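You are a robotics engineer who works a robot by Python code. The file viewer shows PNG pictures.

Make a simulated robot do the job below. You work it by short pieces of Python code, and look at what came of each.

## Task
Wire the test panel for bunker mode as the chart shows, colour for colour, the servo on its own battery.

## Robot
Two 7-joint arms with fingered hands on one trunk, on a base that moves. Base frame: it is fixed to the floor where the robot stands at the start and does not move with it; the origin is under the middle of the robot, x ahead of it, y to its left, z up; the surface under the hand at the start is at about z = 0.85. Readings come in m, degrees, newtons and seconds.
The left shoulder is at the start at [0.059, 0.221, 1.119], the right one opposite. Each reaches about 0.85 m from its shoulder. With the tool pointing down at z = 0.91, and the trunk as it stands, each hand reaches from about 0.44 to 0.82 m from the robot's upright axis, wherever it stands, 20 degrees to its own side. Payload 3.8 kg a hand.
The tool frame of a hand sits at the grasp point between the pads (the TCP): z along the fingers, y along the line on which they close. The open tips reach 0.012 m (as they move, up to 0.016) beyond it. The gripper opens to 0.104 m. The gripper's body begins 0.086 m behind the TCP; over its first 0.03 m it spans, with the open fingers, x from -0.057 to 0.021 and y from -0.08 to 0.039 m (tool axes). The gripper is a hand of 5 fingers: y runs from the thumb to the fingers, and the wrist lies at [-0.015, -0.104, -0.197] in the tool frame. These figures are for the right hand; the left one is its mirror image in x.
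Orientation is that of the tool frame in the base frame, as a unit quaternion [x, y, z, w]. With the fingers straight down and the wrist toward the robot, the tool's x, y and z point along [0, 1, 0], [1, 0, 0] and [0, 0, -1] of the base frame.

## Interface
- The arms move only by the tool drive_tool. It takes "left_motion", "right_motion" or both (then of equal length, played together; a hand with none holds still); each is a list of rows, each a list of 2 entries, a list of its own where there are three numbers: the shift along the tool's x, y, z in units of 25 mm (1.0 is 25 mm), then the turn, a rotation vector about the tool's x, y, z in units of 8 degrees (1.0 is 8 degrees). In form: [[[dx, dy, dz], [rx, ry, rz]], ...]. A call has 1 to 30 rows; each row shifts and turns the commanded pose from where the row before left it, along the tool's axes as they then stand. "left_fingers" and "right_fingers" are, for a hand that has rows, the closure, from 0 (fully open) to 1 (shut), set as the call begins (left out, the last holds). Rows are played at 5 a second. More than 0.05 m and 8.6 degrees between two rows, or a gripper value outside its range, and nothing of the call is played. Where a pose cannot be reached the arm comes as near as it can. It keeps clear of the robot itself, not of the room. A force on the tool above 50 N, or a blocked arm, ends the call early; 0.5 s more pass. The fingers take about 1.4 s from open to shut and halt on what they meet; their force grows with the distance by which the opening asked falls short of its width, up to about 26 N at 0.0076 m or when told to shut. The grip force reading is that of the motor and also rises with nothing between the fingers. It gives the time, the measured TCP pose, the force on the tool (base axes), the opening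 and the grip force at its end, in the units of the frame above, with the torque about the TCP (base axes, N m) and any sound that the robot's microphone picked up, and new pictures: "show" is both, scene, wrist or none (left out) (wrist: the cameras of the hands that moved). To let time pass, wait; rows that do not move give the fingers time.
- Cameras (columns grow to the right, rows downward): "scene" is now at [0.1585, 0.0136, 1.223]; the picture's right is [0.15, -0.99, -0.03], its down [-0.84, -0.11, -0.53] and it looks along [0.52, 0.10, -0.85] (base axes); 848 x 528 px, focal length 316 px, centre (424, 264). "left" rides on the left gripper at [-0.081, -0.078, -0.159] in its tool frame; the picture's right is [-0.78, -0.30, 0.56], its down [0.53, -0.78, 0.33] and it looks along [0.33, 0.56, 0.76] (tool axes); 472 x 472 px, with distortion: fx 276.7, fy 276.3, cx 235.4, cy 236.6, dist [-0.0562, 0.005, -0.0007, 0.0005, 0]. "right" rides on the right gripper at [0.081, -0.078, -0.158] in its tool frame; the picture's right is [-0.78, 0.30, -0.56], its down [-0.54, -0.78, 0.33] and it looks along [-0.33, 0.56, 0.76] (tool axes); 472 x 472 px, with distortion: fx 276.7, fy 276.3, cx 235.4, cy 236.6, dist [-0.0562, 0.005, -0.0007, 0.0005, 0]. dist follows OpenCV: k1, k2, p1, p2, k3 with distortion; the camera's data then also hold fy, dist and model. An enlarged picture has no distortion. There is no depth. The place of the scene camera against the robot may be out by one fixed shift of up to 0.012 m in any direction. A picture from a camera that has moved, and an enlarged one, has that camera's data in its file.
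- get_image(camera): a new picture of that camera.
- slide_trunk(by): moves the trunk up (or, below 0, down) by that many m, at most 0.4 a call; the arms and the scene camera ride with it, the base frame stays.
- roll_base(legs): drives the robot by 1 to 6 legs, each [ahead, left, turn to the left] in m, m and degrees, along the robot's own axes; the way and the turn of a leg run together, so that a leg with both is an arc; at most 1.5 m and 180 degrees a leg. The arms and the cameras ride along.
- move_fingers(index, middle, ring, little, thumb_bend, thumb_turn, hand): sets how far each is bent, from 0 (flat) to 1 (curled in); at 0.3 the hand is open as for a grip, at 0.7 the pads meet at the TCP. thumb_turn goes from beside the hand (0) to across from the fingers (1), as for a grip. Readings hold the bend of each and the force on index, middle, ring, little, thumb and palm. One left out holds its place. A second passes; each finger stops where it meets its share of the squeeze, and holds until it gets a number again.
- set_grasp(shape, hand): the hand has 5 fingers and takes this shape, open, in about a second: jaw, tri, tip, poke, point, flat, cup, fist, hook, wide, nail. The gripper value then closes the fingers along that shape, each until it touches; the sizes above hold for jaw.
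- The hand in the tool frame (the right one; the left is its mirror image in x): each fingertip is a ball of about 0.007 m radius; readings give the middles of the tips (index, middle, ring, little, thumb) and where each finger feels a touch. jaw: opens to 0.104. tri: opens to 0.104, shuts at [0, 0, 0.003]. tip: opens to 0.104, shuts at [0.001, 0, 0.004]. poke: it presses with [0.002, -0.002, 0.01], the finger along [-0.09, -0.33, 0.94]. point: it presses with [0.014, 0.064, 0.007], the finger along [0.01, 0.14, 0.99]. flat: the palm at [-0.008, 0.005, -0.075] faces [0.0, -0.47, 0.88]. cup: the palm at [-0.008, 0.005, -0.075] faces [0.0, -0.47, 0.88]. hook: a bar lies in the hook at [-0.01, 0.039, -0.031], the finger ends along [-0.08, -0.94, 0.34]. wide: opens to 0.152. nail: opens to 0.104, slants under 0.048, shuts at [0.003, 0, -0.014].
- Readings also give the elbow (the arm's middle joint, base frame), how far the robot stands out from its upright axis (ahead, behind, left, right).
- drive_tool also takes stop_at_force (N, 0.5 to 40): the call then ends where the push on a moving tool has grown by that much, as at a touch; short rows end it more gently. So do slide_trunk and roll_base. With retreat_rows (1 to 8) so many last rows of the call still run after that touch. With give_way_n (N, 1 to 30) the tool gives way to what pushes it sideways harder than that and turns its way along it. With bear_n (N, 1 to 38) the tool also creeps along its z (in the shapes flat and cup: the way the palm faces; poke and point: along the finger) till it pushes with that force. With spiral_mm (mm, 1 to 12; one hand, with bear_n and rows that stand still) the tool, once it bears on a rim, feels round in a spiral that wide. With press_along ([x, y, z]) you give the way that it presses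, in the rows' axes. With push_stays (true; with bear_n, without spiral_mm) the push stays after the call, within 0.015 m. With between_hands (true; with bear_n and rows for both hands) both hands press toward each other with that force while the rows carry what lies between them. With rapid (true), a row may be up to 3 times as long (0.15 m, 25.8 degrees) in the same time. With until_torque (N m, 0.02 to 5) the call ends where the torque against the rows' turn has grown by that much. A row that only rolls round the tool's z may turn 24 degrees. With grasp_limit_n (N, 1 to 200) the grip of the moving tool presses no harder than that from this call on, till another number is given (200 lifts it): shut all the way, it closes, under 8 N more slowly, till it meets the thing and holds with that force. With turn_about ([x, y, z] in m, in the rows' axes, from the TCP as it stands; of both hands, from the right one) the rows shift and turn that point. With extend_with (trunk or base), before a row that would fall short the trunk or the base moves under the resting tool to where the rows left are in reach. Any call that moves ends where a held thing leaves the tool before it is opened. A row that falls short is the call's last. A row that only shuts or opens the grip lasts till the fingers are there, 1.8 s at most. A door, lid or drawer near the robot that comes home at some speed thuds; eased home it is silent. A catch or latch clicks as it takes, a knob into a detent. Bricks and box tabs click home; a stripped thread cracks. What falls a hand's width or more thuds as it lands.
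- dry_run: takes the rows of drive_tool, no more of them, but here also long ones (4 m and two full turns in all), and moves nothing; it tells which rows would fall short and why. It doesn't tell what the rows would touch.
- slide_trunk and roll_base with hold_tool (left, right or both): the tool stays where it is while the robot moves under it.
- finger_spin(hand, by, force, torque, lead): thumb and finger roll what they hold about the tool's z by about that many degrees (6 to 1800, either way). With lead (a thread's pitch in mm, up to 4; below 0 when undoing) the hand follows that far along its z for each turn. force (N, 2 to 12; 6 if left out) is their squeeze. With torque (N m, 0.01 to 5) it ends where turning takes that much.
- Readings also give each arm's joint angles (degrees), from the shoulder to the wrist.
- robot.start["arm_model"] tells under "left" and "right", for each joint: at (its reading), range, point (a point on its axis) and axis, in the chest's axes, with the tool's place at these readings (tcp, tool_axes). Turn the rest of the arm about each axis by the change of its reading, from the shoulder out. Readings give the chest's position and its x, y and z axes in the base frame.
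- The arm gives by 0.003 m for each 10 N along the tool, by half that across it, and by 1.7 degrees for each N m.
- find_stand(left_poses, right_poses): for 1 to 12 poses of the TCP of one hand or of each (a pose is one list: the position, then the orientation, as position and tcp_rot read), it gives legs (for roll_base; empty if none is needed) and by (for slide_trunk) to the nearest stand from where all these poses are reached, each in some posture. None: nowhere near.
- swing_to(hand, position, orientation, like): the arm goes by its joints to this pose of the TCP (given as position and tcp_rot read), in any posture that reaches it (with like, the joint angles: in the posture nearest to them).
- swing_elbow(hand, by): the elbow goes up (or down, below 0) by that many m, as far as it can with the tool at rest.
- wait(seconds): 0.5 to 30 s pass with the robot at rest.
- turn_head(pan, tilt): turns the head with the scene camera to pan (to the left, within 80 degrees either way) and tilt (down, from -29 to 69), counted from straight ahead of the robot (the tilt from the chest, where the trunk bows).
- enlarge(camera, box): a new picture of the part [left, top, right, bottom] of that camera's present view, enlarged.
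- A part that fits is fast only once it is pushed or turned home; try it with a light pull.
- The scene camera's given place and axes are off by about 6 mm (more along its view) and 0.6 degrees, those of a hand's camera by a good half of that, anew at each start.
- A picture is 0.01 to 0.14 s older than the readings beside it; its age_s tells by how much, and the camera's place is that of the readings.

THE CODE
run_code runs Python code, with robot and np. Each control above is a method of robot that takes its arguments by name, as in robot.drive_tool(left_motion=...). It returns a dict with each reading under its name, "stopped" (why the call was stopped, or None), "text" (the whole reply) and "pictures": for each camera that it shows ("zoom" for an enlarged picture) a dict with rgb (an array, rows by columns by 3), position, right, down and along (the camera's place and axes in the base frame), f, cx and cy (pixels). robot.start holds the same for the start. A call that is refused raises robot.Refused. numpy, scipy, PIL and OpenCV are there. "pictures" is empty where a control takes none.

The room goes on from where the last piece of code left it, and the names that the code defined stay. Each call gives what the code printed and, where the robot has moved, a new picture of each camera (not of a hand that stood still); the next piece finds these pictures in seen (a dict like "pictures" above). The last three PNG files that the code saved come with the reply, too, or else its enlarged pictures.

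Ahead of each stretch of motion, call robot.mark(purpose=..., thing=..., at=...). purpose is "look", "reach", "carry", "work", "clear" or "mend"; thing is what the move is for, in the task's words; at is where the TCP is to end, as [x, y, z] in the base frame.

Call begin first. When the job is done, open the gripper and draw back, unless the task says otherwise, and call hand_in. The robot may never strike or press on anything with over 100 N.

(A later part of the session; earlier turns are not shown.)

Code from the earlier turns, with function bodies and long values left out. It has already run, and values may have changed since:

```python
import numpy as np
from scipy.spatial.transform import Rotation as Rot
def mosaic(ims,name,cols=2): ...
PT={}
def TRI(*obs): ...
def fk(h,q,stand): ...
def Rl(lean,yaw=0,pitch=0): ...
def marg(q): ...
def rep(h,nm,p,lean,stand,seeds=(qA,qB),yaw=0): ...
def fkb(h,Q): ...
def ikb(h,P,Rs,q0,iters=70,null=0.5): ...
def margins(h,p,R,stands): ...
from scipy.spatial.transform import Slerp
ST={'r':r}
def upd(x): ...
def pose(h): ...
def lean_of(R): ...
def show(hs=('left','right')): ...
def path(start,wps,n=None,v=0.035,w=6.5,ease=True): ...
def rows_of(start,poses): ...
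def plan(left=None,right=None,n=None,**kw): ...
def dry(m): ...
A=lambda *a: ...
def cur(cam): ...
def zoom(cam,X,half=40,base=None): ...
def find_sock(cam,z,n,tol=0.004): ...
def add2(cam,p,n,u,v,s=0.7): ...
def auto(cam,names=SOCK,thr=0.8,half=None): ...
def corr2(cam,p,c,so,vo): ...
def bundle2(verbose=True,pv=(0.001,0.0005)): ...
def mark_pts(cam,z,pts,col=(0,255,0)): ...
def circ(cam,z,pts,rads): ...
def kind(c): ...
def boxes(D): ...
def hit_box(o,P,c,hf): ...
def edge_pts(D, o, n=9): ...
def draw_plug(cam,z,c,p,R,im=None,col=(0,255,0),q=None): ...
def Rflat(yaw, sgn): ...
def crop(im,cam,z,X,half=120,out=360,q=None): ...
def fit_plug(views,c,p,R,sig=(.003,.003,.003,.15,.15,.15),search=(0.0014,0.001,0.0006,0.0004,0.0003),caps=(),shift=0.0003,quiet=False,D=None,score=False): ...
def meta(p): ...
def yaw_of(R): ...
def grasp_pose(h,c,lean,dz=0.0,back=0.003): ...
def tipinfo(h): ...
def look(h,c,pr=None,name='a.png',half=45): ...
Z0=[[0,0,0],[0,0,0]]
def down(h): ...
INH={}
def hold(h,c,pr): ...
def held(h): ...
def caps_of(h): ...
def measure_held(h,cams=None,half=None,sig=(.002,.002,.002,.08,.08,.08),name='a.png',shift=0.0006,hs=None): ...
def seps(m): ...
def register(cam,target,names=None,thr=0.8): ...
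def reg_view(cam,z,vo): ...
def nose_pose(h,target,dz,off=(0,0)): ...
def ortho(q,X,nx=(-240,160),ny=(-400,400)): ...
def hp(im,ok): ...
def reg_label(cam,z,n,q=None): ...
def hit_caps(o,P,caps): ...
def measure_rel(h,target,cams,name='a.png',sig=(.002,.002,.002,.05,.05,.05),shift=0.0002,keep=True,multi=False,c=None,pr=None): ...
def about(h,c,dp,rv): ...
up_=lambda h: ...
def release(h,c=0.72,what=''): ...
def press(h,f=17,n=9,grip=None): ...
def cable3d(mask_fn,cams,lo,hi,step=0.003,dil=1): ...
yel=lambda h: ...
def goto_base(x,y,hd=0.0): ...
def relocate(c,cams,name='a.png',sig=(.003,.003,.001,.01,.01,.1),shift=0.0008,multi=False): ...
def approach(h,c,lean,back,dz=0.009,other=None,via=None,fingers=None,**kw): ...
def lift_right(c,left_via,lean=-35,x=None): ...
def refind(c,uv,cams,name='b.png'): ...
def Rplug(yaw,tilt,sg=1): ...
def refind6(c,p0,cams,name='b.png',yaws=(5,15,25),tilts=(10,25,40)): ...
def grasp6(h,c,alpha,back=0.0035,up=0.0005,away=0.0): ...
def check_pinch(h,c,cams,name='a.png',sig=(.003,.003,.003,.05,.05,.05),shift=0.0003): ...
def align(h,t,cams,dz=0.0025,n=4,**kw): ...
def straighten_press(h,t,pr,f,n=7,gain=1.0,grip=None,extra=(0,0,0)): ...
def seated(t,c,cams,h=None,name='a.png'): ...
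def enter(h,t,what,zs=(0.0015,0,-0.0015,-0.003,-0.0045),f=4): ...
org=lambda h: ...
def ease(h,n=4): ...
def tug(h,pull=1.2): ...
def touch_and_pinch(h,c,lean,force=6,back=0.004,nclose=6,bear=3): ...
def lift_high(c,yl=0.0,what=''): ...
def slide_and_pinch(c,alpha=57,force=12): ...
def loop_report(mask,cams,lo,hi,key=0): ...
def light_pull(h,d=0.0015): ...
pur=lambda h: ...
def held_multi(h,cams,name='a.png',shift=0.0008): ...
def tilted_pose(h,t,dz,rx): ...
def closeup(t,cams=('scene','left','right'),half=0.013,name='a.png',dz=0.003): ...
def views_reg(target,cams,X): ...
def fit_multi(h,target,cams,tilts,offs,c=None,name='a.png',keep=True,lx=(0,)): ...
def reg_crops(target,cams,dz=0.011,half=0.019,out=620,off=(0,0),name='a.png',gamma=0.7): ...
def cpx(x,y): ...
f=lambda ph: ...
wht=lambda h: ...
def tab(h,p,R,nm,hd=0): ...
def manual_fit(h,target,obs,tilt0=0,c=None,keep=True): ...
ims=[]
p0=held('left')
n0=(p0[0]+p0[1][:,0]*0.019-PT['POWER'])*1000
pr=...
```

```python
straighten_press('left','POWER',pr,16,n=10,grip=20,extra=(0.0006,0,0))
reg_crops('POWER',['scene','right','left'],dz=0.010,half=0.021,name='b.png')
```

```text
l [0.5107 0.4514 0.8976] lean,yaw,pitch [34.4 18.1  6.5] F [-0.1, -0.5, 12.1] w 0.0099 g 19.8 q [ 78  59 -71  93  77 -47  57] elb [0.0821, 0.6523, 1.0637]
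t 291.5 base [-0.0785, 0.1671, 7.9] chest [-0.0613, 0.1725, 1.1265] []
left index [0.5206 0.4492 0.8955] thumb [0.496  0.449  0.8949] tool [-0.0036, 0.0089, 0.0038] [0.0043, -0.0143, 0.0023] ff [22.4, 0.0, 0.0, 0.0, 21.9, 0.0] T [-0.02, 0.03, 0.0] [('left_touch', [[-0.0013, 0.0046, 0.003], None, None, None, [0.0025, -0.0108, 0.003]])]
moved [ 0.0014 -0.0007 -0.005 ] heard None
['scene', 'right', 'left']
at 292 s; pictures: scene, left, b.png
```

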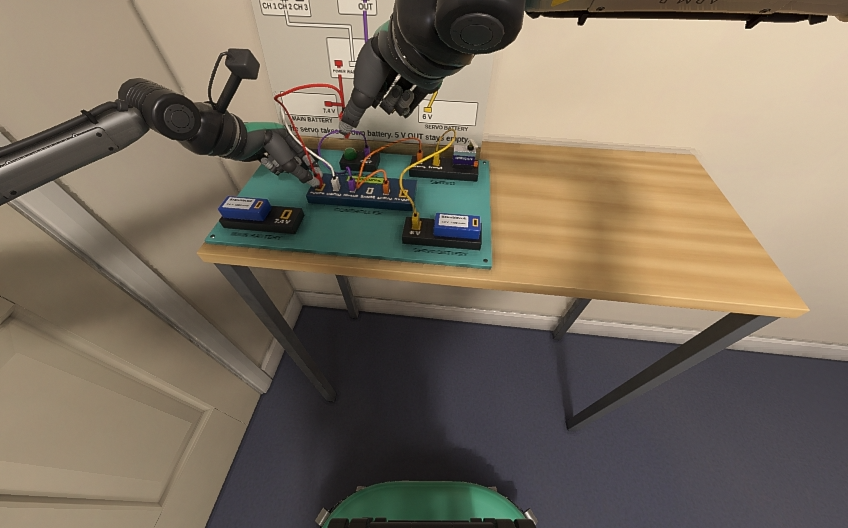

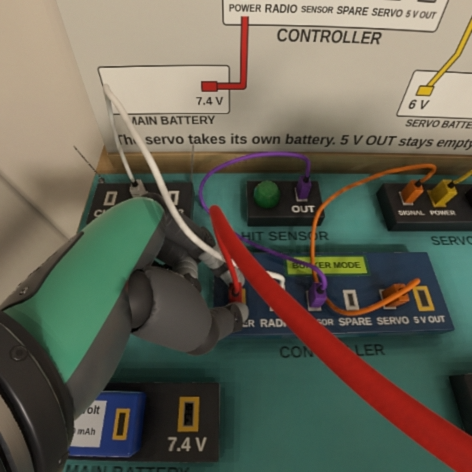

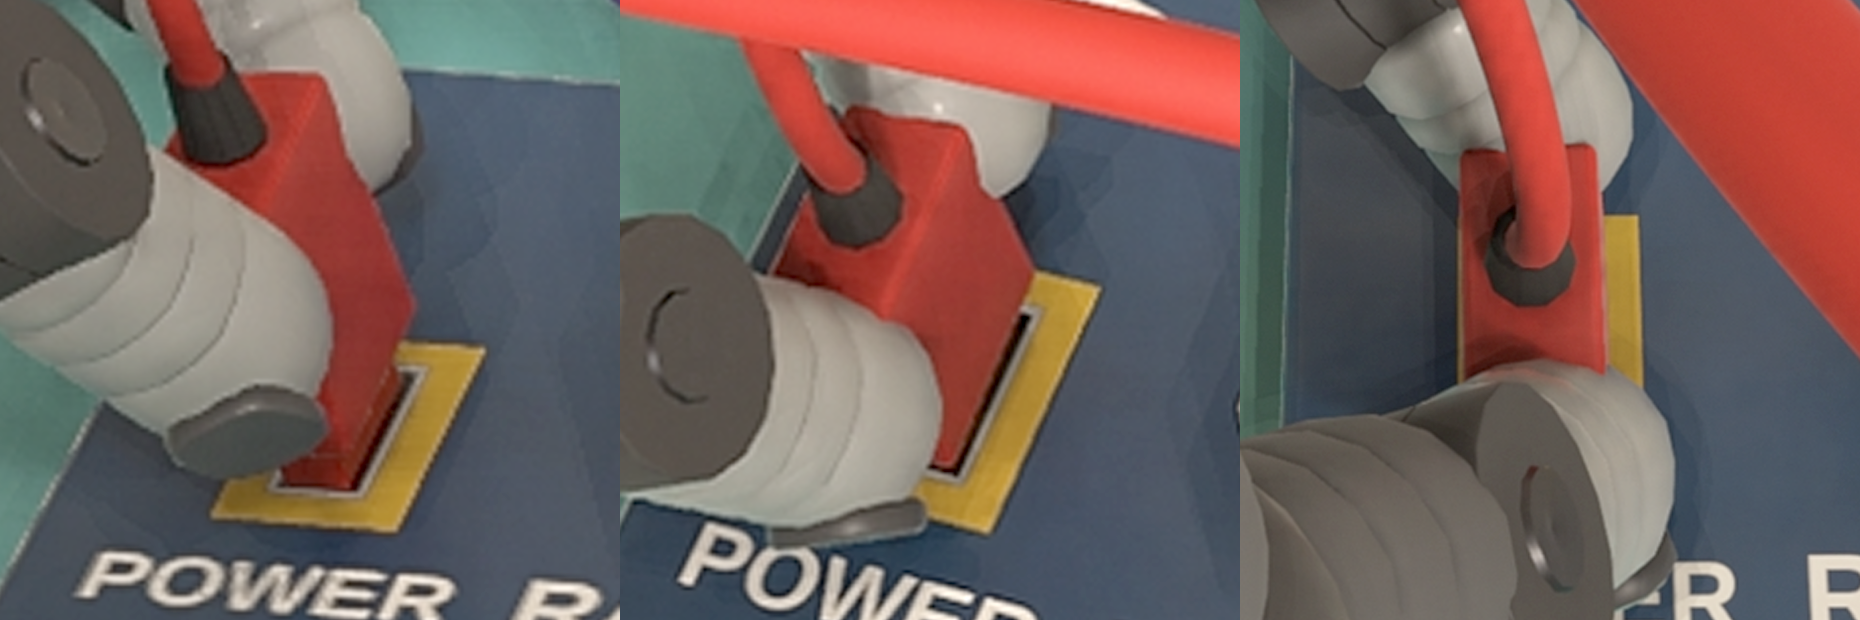

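```python
pr=manual_fit('left','POWER',[('TBR',324,73),('BBR',416,311),('BFR',347,458),('TBR',963,126),('TBL',849,108),('BBR',1036,275),('TFL',772,272),('BFR',950,468),('TBR',1593,146),('TBL',1463,151)])
h='left'; p,R=pose(h); ly=-np.degrees(pr[1][1,0]); dy=float(np.clip(-np.radians(ly)*0.016,-0.001,0.001)); print(dy)
rows=rows_of((p,R),[(p+A(0,dy/2,0),R),(p+A(0,dy,0),R)])+[Z0]*7
upd(robot.drive_tool(left_motion=rows,bear_n=19,press_along=down(h),left_fingers=1.0,grasp_limit_n=22)); show([h]); tipinfo(h); print('moved',pose(h)[0]-p,ST['r'].get('heard'))
reg_crops('POWER',['scene','right','left'],dz=0.010,half=0.021,name='b.png')
```

```text
nose mm [-0.7 -0.3 -4.6] top leans (x,y) [-1.2  3.4] yaw 1.4 rms 0.48
index [ -3.8 -12.4  -1.3] thumb [-3.7 12.1 -0.4]
-0.0009505341741584499
l [0.5115 0.4509 0.8923] lean,yaw,pitch [34.7 18.   6.3] F [1.2, -0.4, 16.9] w 0.0093 g 22.1 q [ 77  59 -71  93  77 -46  57] elb [0.082, 0.6536, 1.0632]
t 293.5 base [-0.0785, 0.1671, 7.9] chest [-0.0616, 0.1722, 1.1266] ['heard: snap']
left index [0.5197 0.4506 0.8902] thumb [0.4962 0.4481 0.8911] tool [-0.0016, 0.0079, 0.0026] [0.0033, -0.0152, 0.0012] ff [25.3, 0.1, 0.1, 0.0, 24.0, 0.0] T [-0.02, 0.03, -0.01] [('left_touch', [[-0.0005, 0.0046, 0.0035], None, None, None, [0.0021, -0.0106, 0.0028]])]
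moved [ 0.0008 -0.0005 -0.0053] snap
['scene', 'right', 'left']
at 294 s; pictures: scene, left, b.png
```

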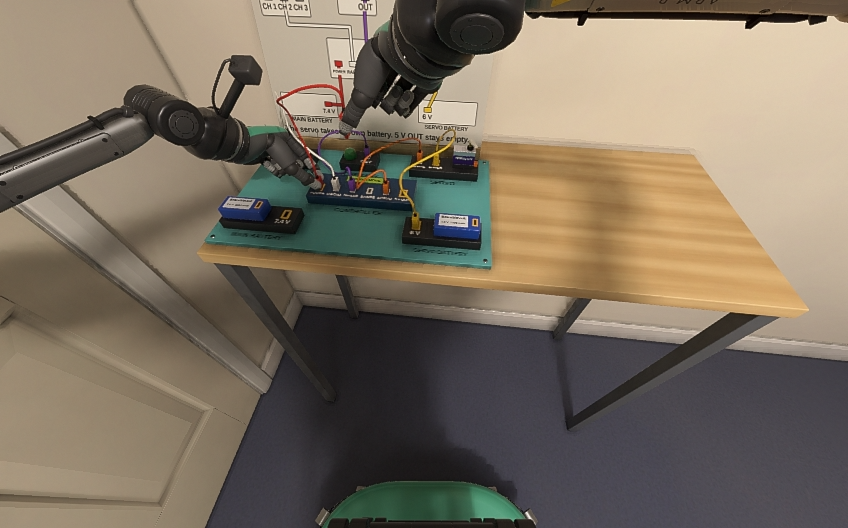

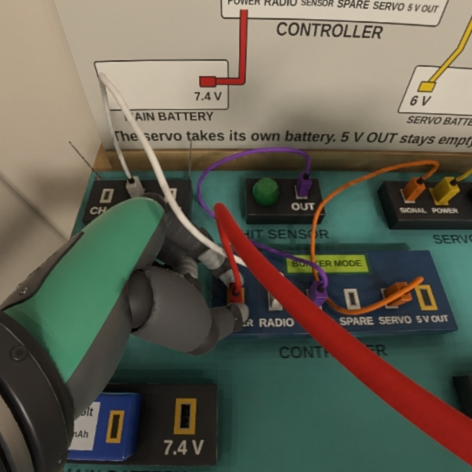

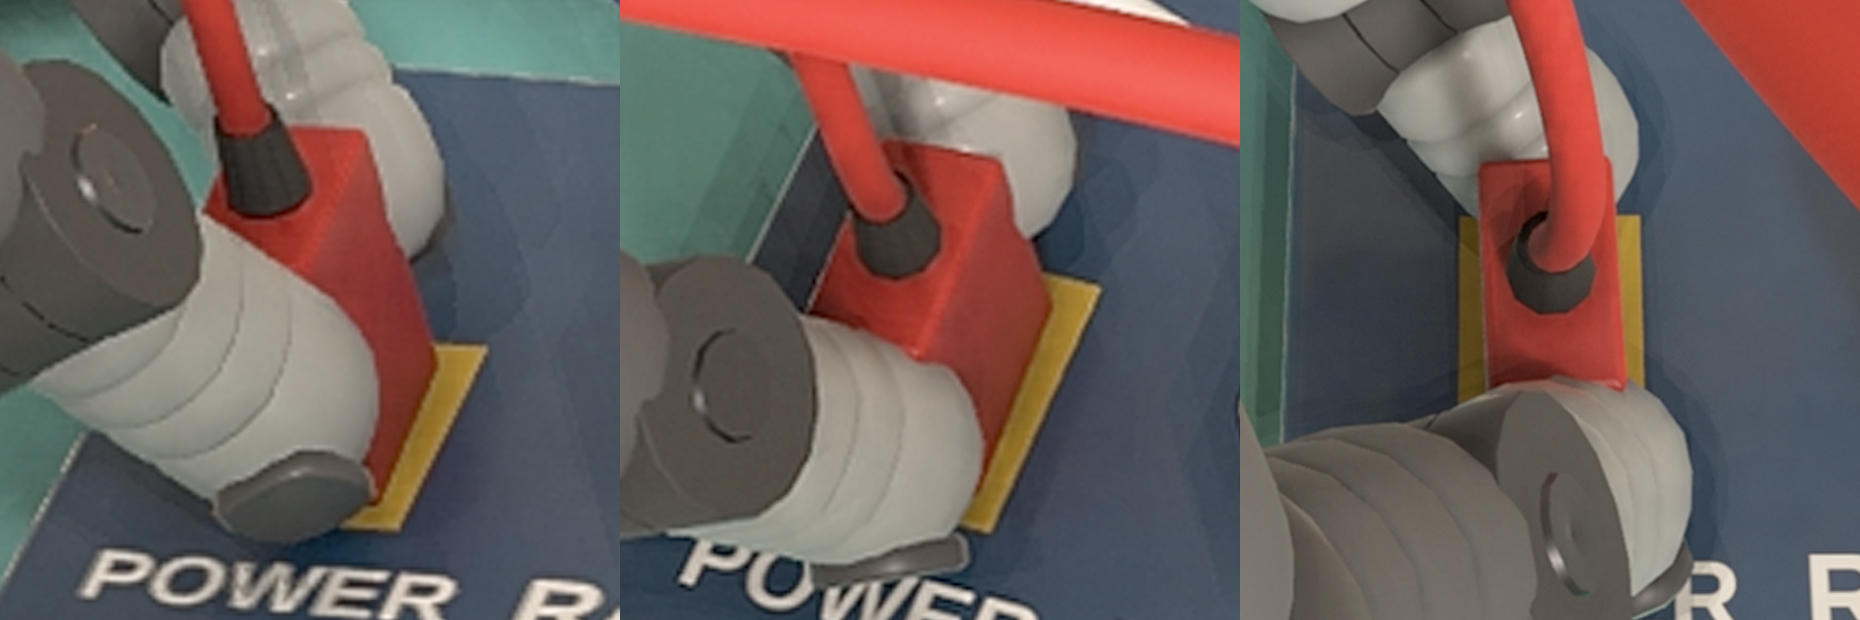

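```python
ease('left',5)
F0=ST['r']['left_ft_force'][2]
light_pull('left',float(np.clip((F0+3.5)/2000,0.002,0.0035)))
if not ST['r'].get('heard'):
    pr=seated('POWER','RL',['scene','right','left'],'left')
    release('left',0.70,'red plug in POWER'); tipinfo('left')
    held_multi('right',['right','scene'],'b.png')
    g=nose_pose('right','V74',0.007); print(g[0],lean_of(g[1]))
```

```text
ease F [2.3, -1.1, 1.2] [2.97, -1.44, 6.43] moved [-0.002   0.0002  0.0023] heard None
pull 2.4 mm F [2.9, -0.7, -2.3] [3.06, -1.14, -1.25] moved [-0.0002  0.0002  0.0004] heard None
 reg scene [ 0.01 -0.25] 0.67/0.17 True; reg right [0.74 0.52] 0.60/0.15 True; reg left [-2.02  0.95] 0.25/0.09 True;
score 61 shifts [-0.   0.   0.1  0.1 -0.1 -0. ] top leans to (x,y) deg [0.9 1.4] yaw 0.9 nose-socket mm [-0.9 -0.4 -8.9] gap 0.1
l [0.5096 0.4496 0.8938] lean,yaw,pitch [34.  18.1  7. ] F [0.2, 0.4, 0.0] w 0.0327 g 0.1 q [ 78  59 -70  94  77 -48  57] elb [0.0814, 0.654, 1.0628]
t 298.3 base [-0.0785, 0.1671, 7.9] chest [-0.0582, 0.173, 1.1264] []
left index [0.5315 0.454  0.8883] thumb [0.4876 0.4403 0.8937] tool [-0.0006, 0.0227, 0.0037] [0.0, -0.0236, 0.0036] ff [0.0, 0.0, 0.1, 0.0, 0.0, 0.1] T [-0.03, 0.0, -0.01] []
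score 49 shifts [-0.5 -0.   0.6  0. ] plug [0.4248 0.3438 1.0485] axis [ 0.024   0.0574 -0.9981] wide [0.9994 0.0229 0.0253] index [ 0.8 12.1  1.9] thumb [ -1.  -13.7   4.1]
[0.4333 0.4744 0.9063] [-34.5   0.8   1.1]
at 298 s; pictures: scene, left, a.png, b.png
```

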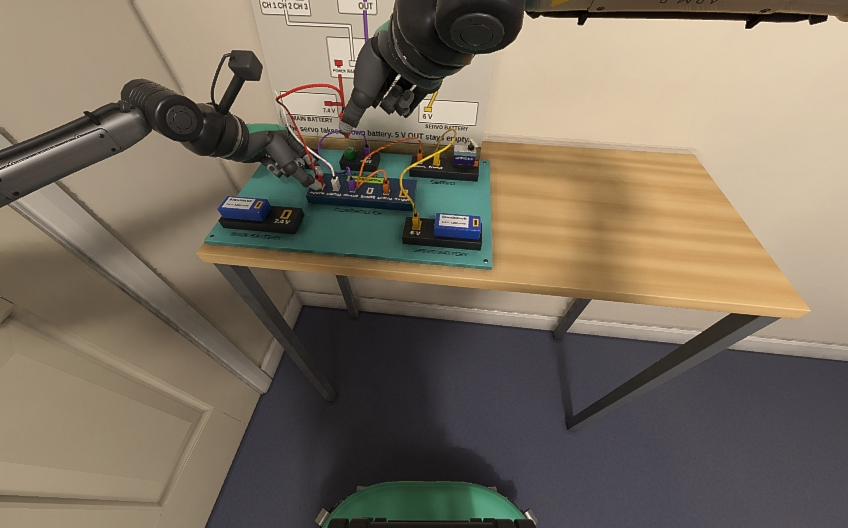

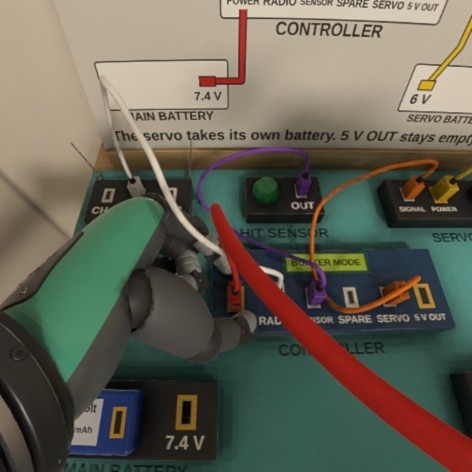

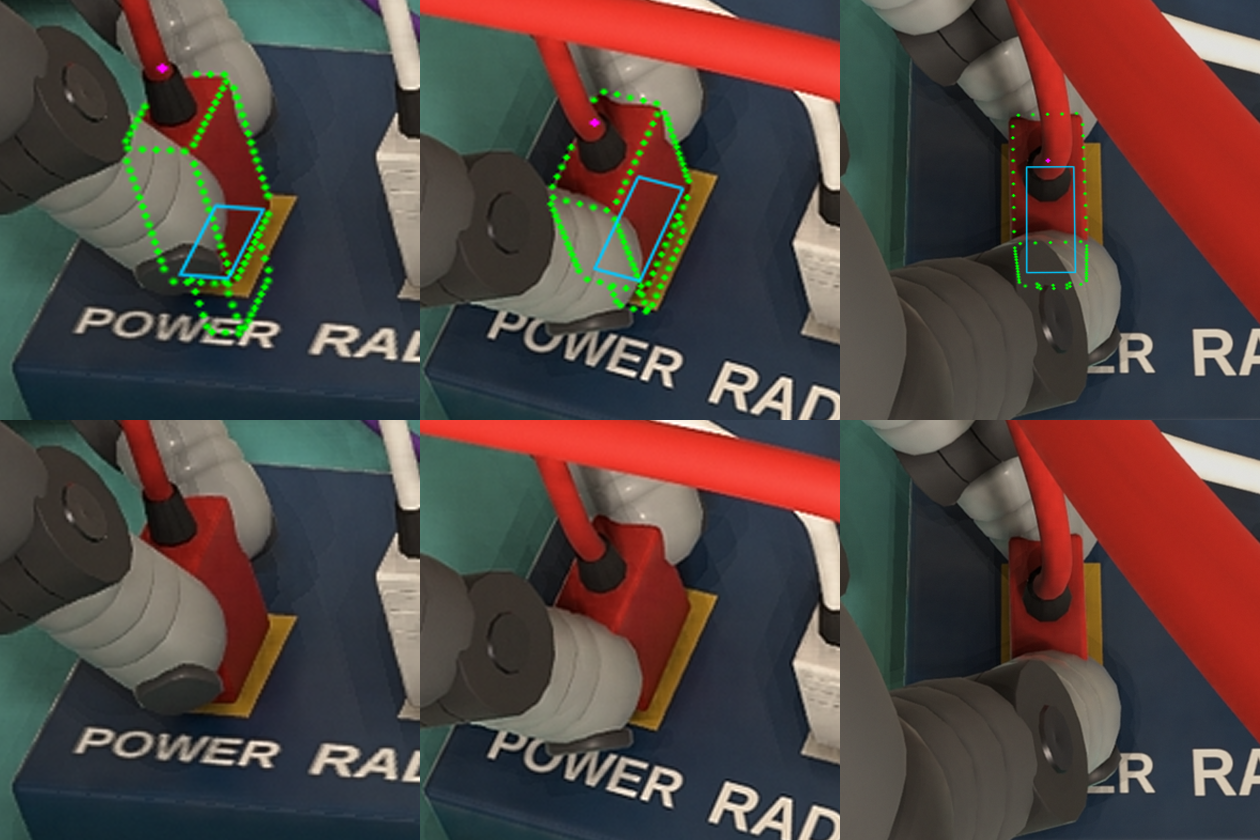

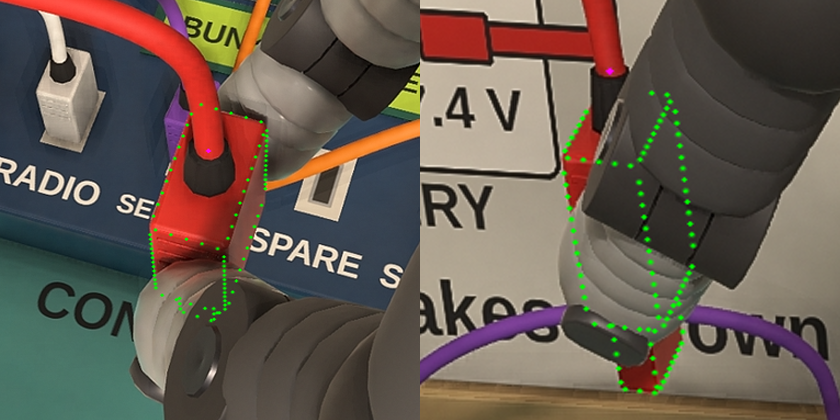

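```python
def hand_gap(m):
    S={}
    for h,sx in (('left',-1),('right',1)):
        p,R=pose(h); L=[]; K=np.array([[0,0,0,.02],[.081*sx,-.078,-.158,.035],[.04*sx,-.09,-.18,.02],[-.015*sx,-.104,-.197,.055],[-.015*sx,0,-.085,.05],[-.015*sx,-.05,-.13,.045],[0,.045,-.035,.015],[0,-.04,-.045,.018]])
        for s,t in m.get(h+'_motion',[Z0]*len(list(m.values())[0])):
            p=p+R@(np.array(s)*.025); R=R@Rot.from_rotvec(np.radians(np.array(t)*8)).as_matrix(); L.append(p+K[:,:3]@R.T)
        S[h]=np.array(L)
    D=np.linalg.norm(S['left'][:,:,None]-S['right'][:,None],axis=-1)-K[:,3][:,None]-K[:,3][None]
    return np.round(D.min((1,2)),3)
pl_,Rl_=pose('left'); pr_,Rr=pose('right')
PLf=path(pose('left'),[(pl_+A(-0.004,0.022,0.014),Rl_),(pl_+A(-0.03,0.055,0.036),Rl(32,15,4)),(A(0.455,0.555,0.965),Rl(27,10)),(A(0.452,0.575,0.995),Rl(25,8))],n=10); PLf+= [PLf[-1]]*6
PRt=[pose('right')]*3+path(pose('right'),[(A(0.42,0.425,1.005),g[1]),(g[0]+A(-0.002,-0.003,0.04),g[1]),g],n=13)
m=dict(left_motion=rows_of(pose('left'),PLf),right_motion=rows_of(pose('right'),PRt)); d=dry(m); print(hand_gap(m))
```

```text
16 rows: every row is in reach
left fingertips at the last pose, as now bent (base frame): [[0.476, 0.577, 0.993], [0.446, 0.603, 1.035], [0.439, 0.621, 1.036], [0.436, 0.634, 1.037], [0.429, 0.571, 0.993]]
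right fingertips at the last pose, as now bent (base frame): [[0.444, 0.478, 0.903], [0.431, 0.435, 0.947], [0.429, 0.418, 0.944], [0.427, 0.406, 0.942], [0.417, 0.475, 0.904]]
[0.072 0.087 0.102 0.11  0.115 0.12  0.114 0.1   0.088 0.076 0.062 0.052 0.052 0.058 0.066 0.07 ]
at 298 s; pictures: scene
```

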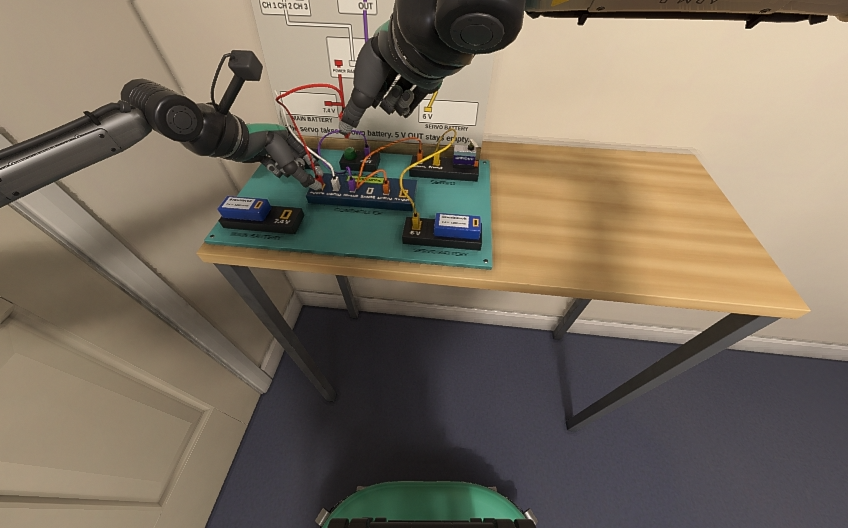

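```python
robot.mark(purpose='carry',thing='red lead to main battery 7.4 V',at=g[0].tolist())
upd(robot.drive_tool(**m)); show(); tipinfo('right'); print('err',pose('right')[0]-g[0],ST['r']['stands out'])
p0=held('right'); n0=(p0[0]+p0[1][:,0]*0.019-PT['V74'])*1000; print('kinematic nose',np.round(n0,1))
pr=fit_multi('right','V74',['right','scene','left'],(-3,3),[(n0[0]+x,n0[1]+y,n0[2]+z) for x in (-1.5,0,1.5) for y in (-1.5,0,1.5) for z in (-1,1)])
reg_crops('V74',['scene','right','left'],dz=0.018,half=0.023,name='b.png')
```

```text
l [0.4496 0.5779 0.9972] lean,yaw,pitch [25.2  8.  -0.3] F [-0.2, 0.5, -0.9] w 0.0327 g 0.0 q [ 81  75 -60  94  95 -59  25] elb [0.01, 0.6867, 1.1018]
r [0.4346 0.4743 0.9062] lean,yaw,pitch [-34.4   0.8   1.1] F [0.1, -0.2, 0.9] w 0.0088 g 3.7 q [ 104    0 -104   81 -130   52  -59] elb [0.2935, 0.0286, 1.1325]
t 302.4 base [-0.0785, 0.1671, 7.9] chest [-0.0581, 0.1731, 1.1264] []
right index [0.4459 0.4784 0.9021] thumb [0.4201 0.4757 0.9039] tool [0.0011, 0.0114, 0.0054] [-0.0001, -0.0144, 0.003] ff [4.5, 0.0, 0.0, 0.0, 4.4, 0.1] T [-0.02, -0.01, 0.0] [('right_touch', [[0.0008, 0.0066, 0.004], None, None, None, [0.0004, -0.0087, 0.0029]])]
err [ 0.0013 -0.0001 -0.0001] [0.628, 0.377, 0.561, 0.334]
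kinematic nose [ 1.3 -0.1  6.9]
score 84 top leans [1.6 0.6] yaw 0.6 nose [ 0.2 -1.2  6.5]
score 83 top leans [0.6 0.2] yaw 0.7 nose [ 0.4 -1.1  6.6]
score 83 top leans [0.8 0.2] yaw 0.6 nose [ 0.3 -1.1  6.7]
score 83 top leans [1.7 0.6] yaw 0.6 nose [ 0.2 -1.2  6.6]
['scene', 'right', 'left']
at 302 s; pictures: scene, right, left, a.png, b.png
```

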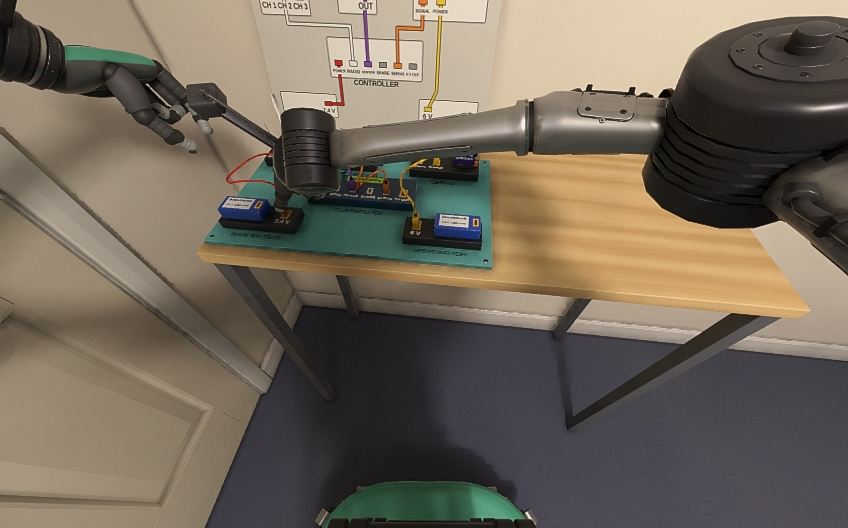

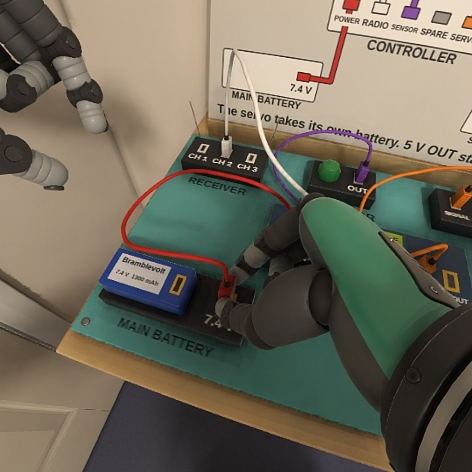

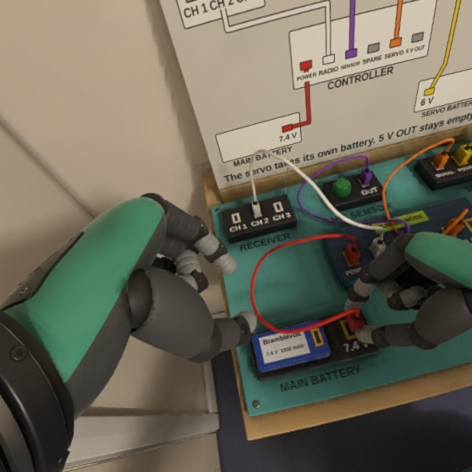

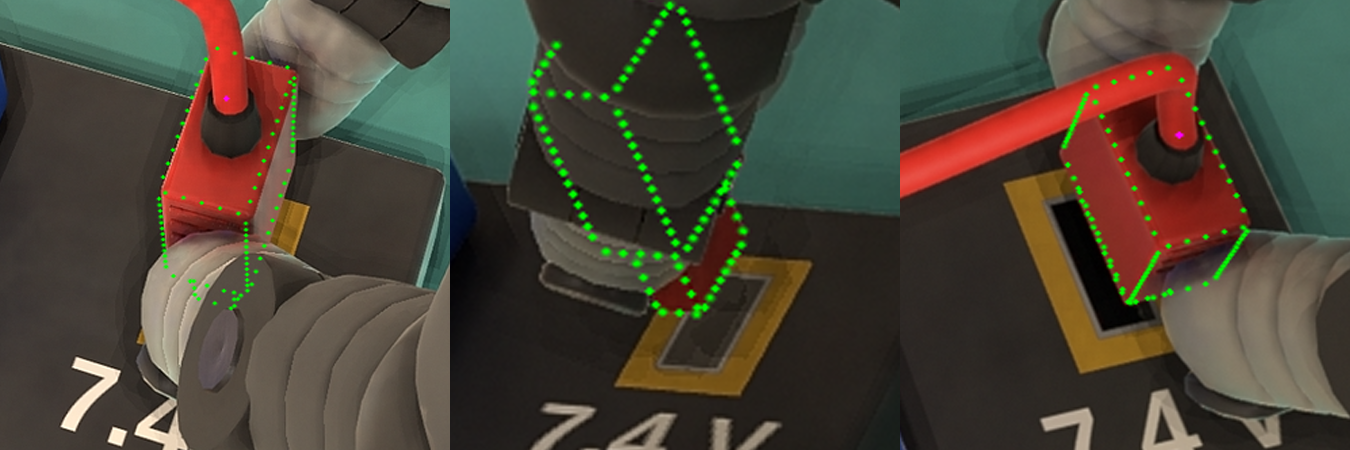

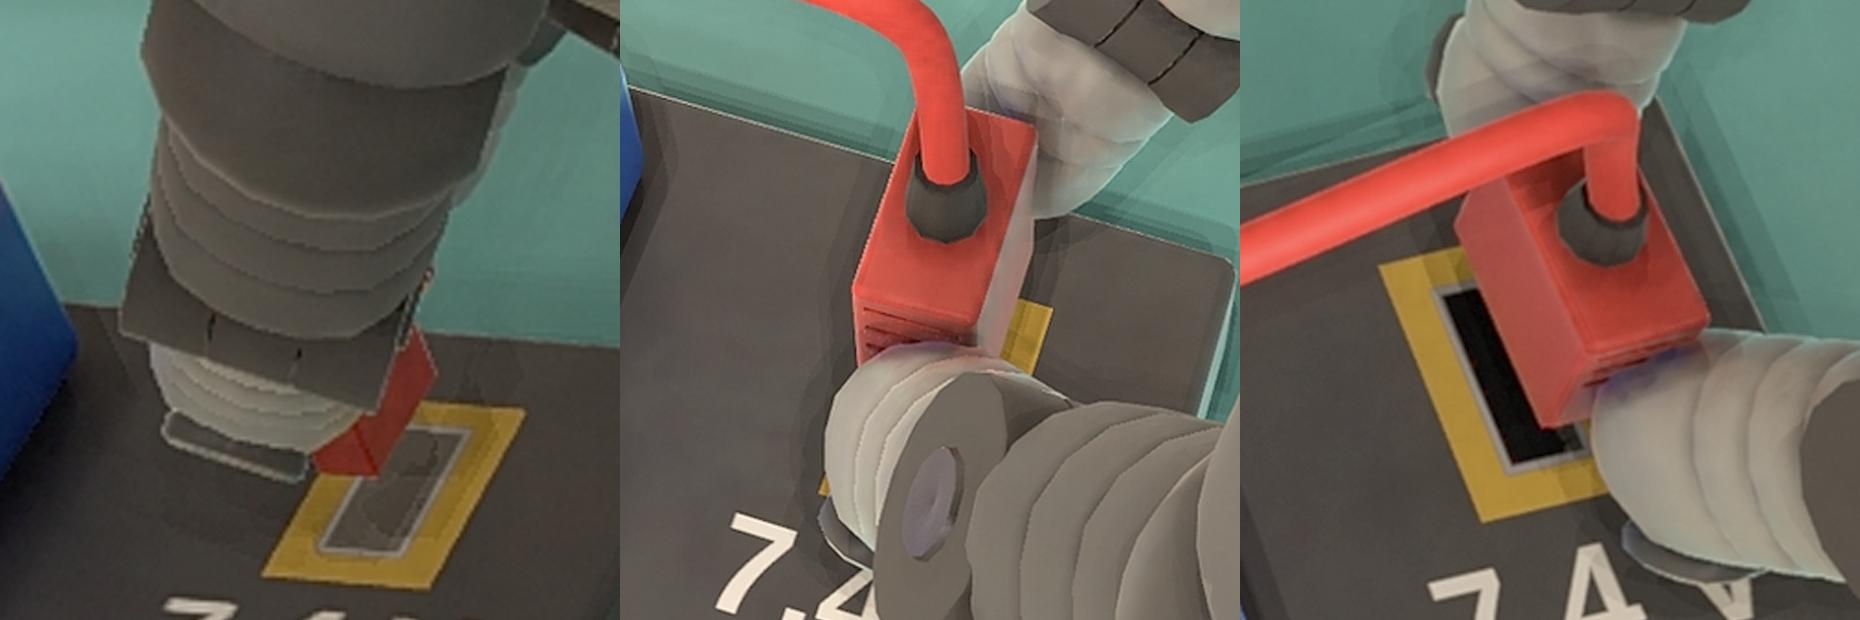

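```python
h='right'; t='V74'; robot.mark(purpose='work',thing='red plug into 7.4 V',at=nose_pose(h,t,-0.009)[0].tolist())
p,R=pose(h); g=nose_pose(h,t,0); c,a,B_=INH[h]; tip=a+B_[:,0]*0.019; Rh=Slerp([0,1],Rot.from_matrix([R,g[1]]))(0.6).as_matrix()
rows=rows_of((p,R),[(PT[t]+A(0,0,dz)-Rh@tip,Rh) for dz in (0.0045,0.002,0,-0.002,-0.004,-0.006)])
upd(robot.drive_tool(right_motion=rows,stop_at_force=4,right_fingers=1.0,grasp_limit_n=16)); show([h]); tipinfo(h); print('moved',pose(h)[0]-p)
p0=held('right'); n0=(p0[0]+p0[1][:,0]*0.019-PT['V74'])*1000; print('kinematic nose',np.round(n0,1))
pr=fit_multi('right','V74',['right','scene','left'],(-2,2),[(n0[0]+x,n0[1]+y,n0[2]+z) for x in (-0.8,0.8) for y in (-0.8,0.8) for z in (0,1.5)])
reg_crops('V74',['scene','right','left'],dz=0.012,half=0.023,name='b.png')
```

```text
r [0.4334 0.4743 0.8967] lean,yaw,pitch [-34.8   0.4   0.3] F [0.0, -0.8, 2.9] w 0.0092 g 12.6 q [ 102   -1 -104   81 -133   52  -57] elb [0.2952, 0.0312, 1.1266]
t 304.1 base [-0.0785, 0.1671, 7.9] chest [-0.0611, 0.1729, 1.1277] []
right index [0.4448 0.4784 0.8928] thumb [0.4192 0.4765 0.8946] tool [0.0011, 0.0114, 0.0054] [0.0006, -0.0142, 0.0031] ff [9.5, 0.0, 0.0, 0.1, 9.4, 0.1] T [-0.01, 0.01, -0.01] [('right_touch', [[0.0017, 0.0085, 0.005], None, None, None, [0.0006, -0.0082, 0.0038]])]
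moved [-0.0012  0.     -0.0095]
kinematic nose [-0.6 -1.  -3. ]
score 65 top leans [0.6 0.9] yaw 0.4 nose [-0.  -0.2 -1. ]
score 64 top leans [-0.1  0.3] yaw 0.4 nose [ 0.1 -0.  -0.7]
score 63 top leans [-0.5  0.1] yaw 0.3 nose [ 0.3  0.1 -0.6]
score 62 top leans [-0.6  0.2] yaw 0.4 nose [ 0.3  0.  -0.6]
['scene', 'right', 'left']
at 304 s; pictures: scene, right, a.png, b.png
```

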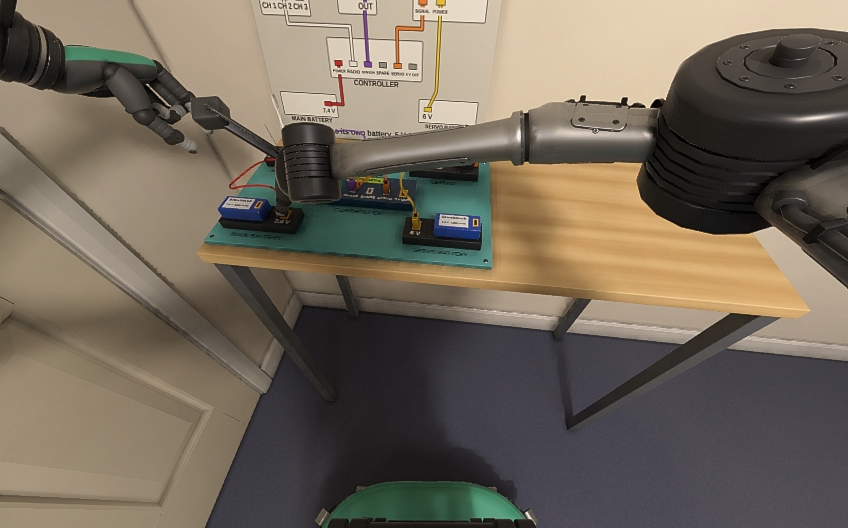

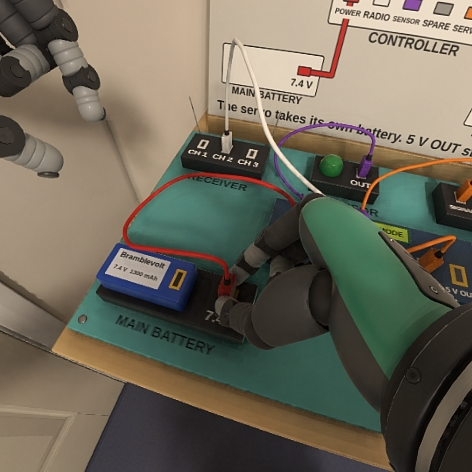

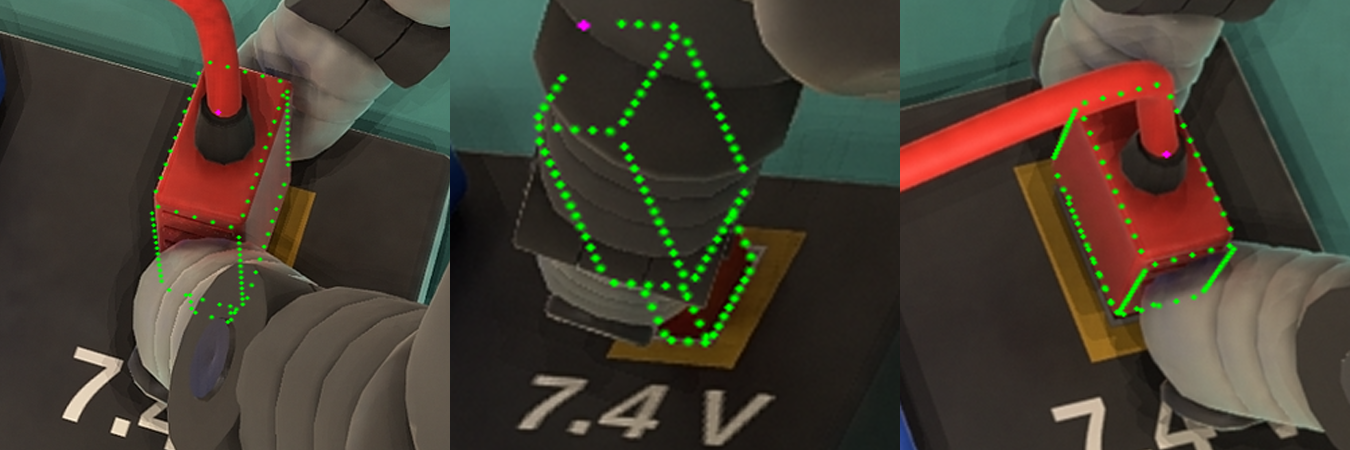

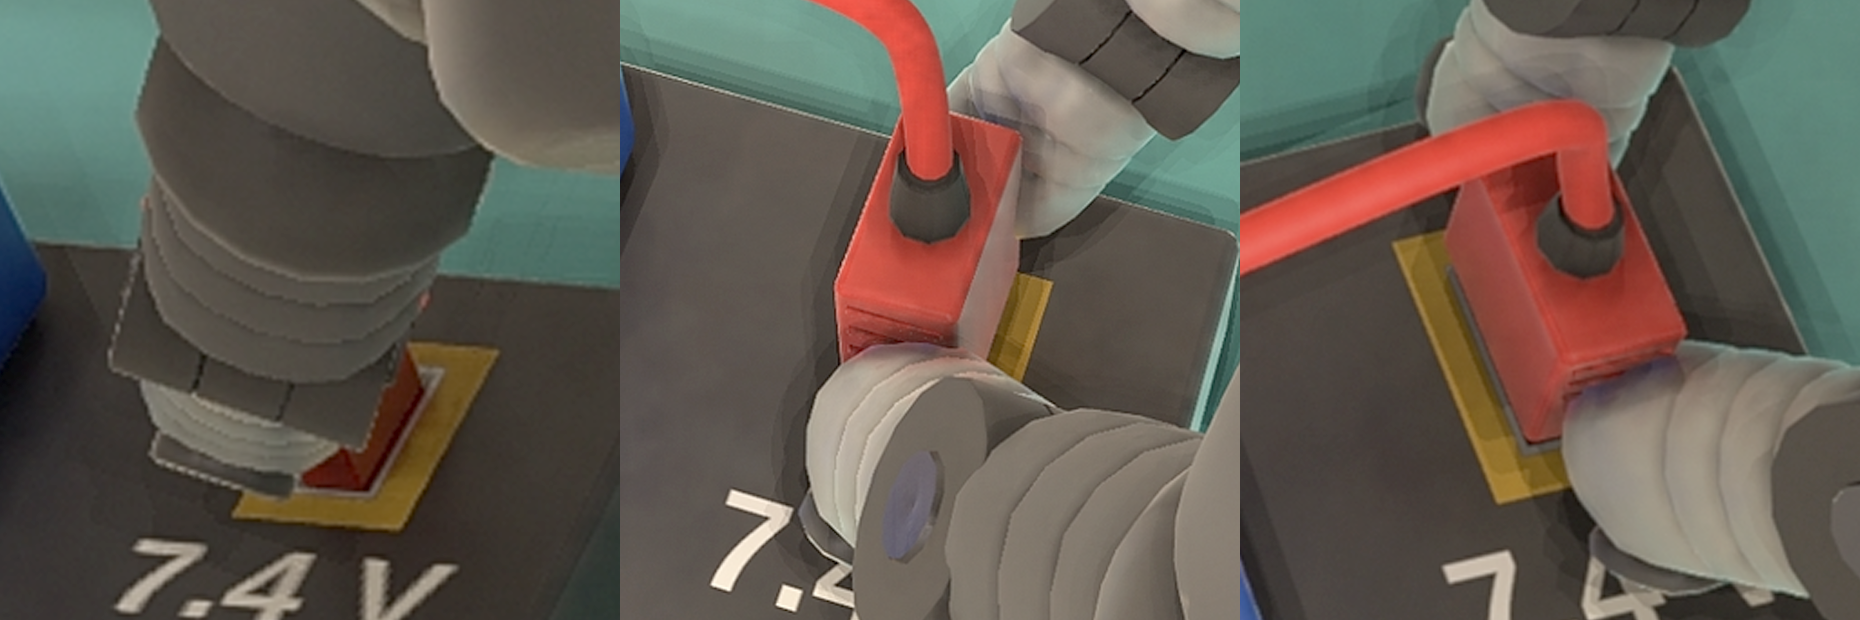

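```python
press('right',18,12,22)
reg_crops('V74',['scene','right','left'],dz=0.010,half=0.021,name='b.png')
```

```text
r [0.4327 0.4736 0.8892] lean,yaw,pitch [-35.5   0.4  -0.2] F [1.4, -0.1, 17.3] w 0.0071 g 22.2 q [ 101   -1 -105   81 -135   51  -56] elb [0.2929, 0.0283, 1.1235]
t 306.7 base [-0.0785, 0.1672, 7.9] chest [-0.0617, 0.1722, 1.1258] ['heard: snap']
right index [0.4433 0.4772 0.8858] thumb [0.4197 0.4765 0.8869] tool [0.0009, 0.0106, 0.0049] [0.0011, -0.013, 0.0036] ff [33.6, 0.0, 0.1, 0.0, 23.9, 0.0] T [0.08, -0.16, 0.0] [('right_touch', [[-0.001, 0.0082, 0.007], None, None, None, [0.0018, -0.0077, 0.0032]])]
moved [-0.0007 -0.0007 -0.0075] heard snap
['scene', 'right', 'left']
at 307 s; pictures: scene, right, b.png
```

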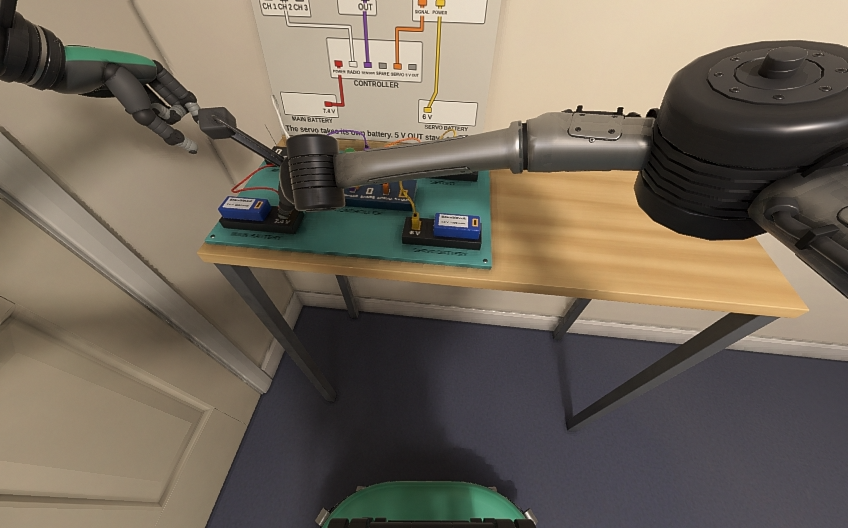

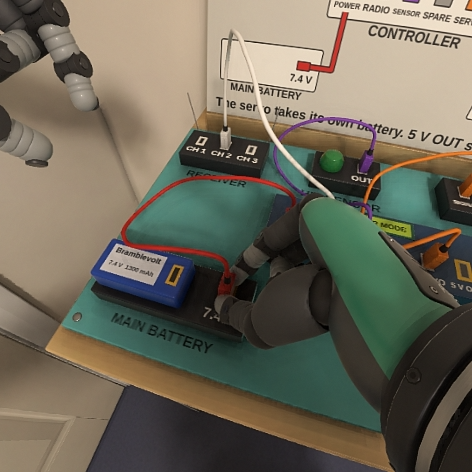

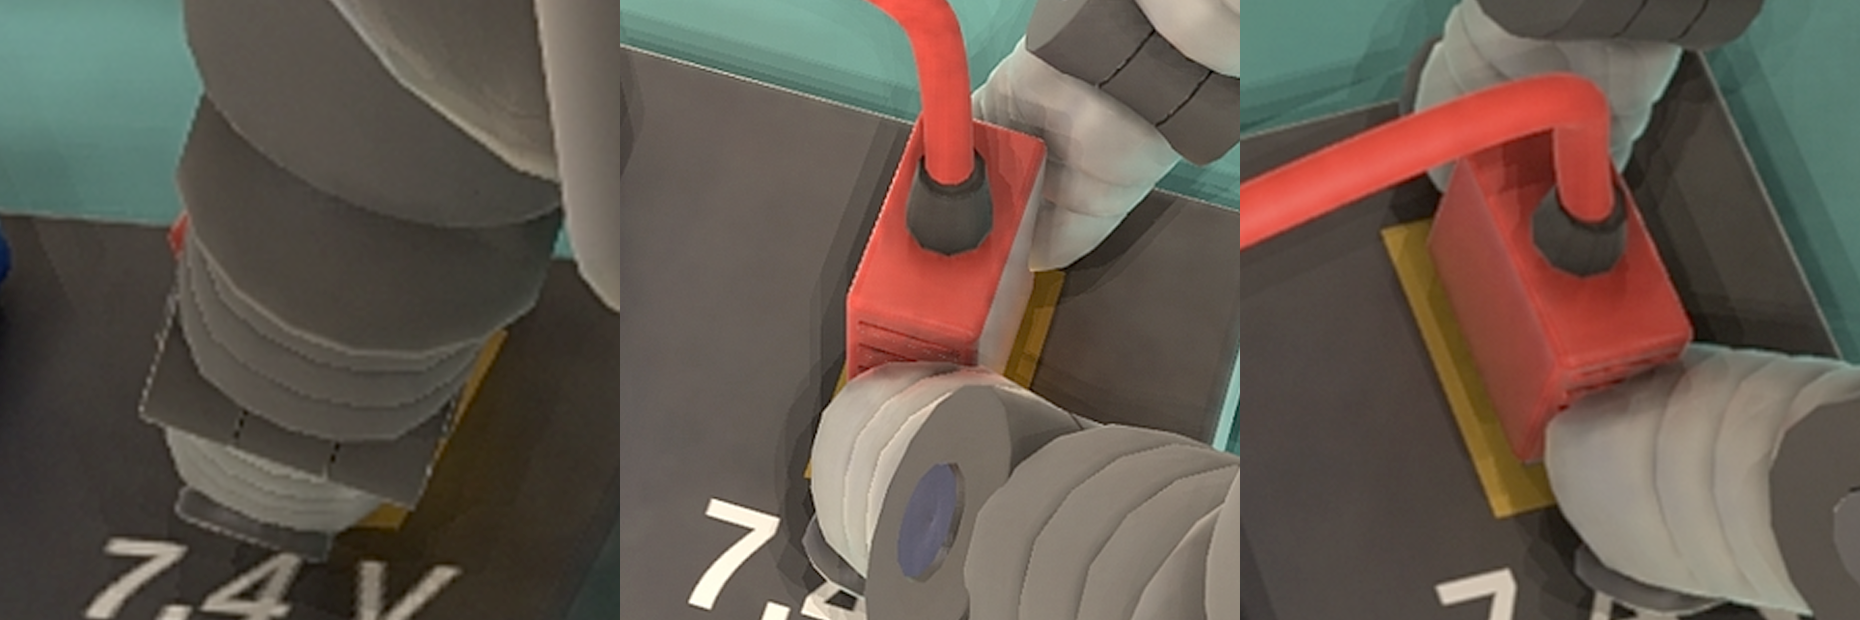

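```python
pr=manual_fit('right','V74',[('TFL',1560,368),('TFR',1692,332),('BFL',1521,460),('BBL',1427,248),('TFL',849,297),('TFR',975,334),('TBR',1045,143),('BBR',1033,288)])
pr=fit_multi('right','V74',['right','left'],(-2,2),[(x,y,z) for x in (-0.5,0.5) for y in (0,) for z in (-9,-8,-7)])
```

```text
nose mm [-0.5 -0.4 -8.7] top leans (x,y) [ 5.5 -0.8] yaw -0.1 rms 0.15
index [0.5 9.6 2.5] thumb [  1.7 -14.    2.7]
score 60 top leans [ 1.4 -1.8] yaw 0.5 nose [ 0.2  0.  -7.1]
score 60 top leans [ 1.7 -1.8] yaw 0.4 nose [ 0.2  0.1 -7.2]
score 60 top leans [ 1.6 -1.8] yaw 0.4 nose [ 0.2  0.1 -7.1]
score 59 top leans [ 1.5 -1.8] yaw 0.4 nose [ 0.1  0.1 -7. ]
at 307 s; pictures: a.png
```

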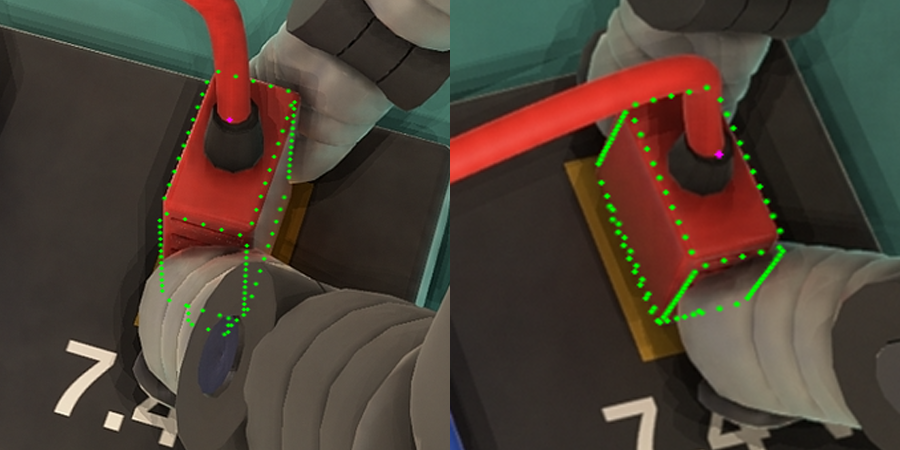

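```python
ease('right',5)
F0=ST['r']['right_ft_force'][2]
light_pull('right',float(np.clip((F0+3.5)/2000,0.002,0.003)))
if not ST['r'].get('heard'):
    Rk=INH['right']; release('right',0.72,'red plug in 7.4 V'); tipinfo('right')
reg_crops('V74',['scene','right','left'],dz=0.010,half=0.021,name='b.png')
```

```text
ease F [2.2, -1.9, 1.1] [1.59, -0.6, 6.31] moved [0.001  0.0012 0.0014] heard None
pull 2.3 mm F [1.2, -0.5, -1.6] [1.31, -0.3, -1.01] moved [-0.0014  0.0011  0.0002] heard None
r [0.4324 0.4757 0.8909] lean,yaw,pitch [-34.9   0.5   0.3] F [0.4, -0.9, -0.5] w 0.0291 g 0.0 q [ 102   -1 -105   81 -134   52  -57] elb [0.297, 0.0328, 1.1244]
t 311.0 base [-0.0785, 0.1671, 7.9] chest [-0.0593, 0.1743, 1.1267] []
right index [0.4538 0.478  0.8886] thumb [0.4113 0.4775 0.8877] tool [0.0005, 0.0214, 0.003] [-0.0003, -0.0211, 0.0039] ff [0.0, 0.0, 0.0, 0.0, 0.0, 0.0] T [0.03, -0.01, -0.02] []
['scene', 'right', 'left']
at 311 s; pictures: scene, right, b.png
```

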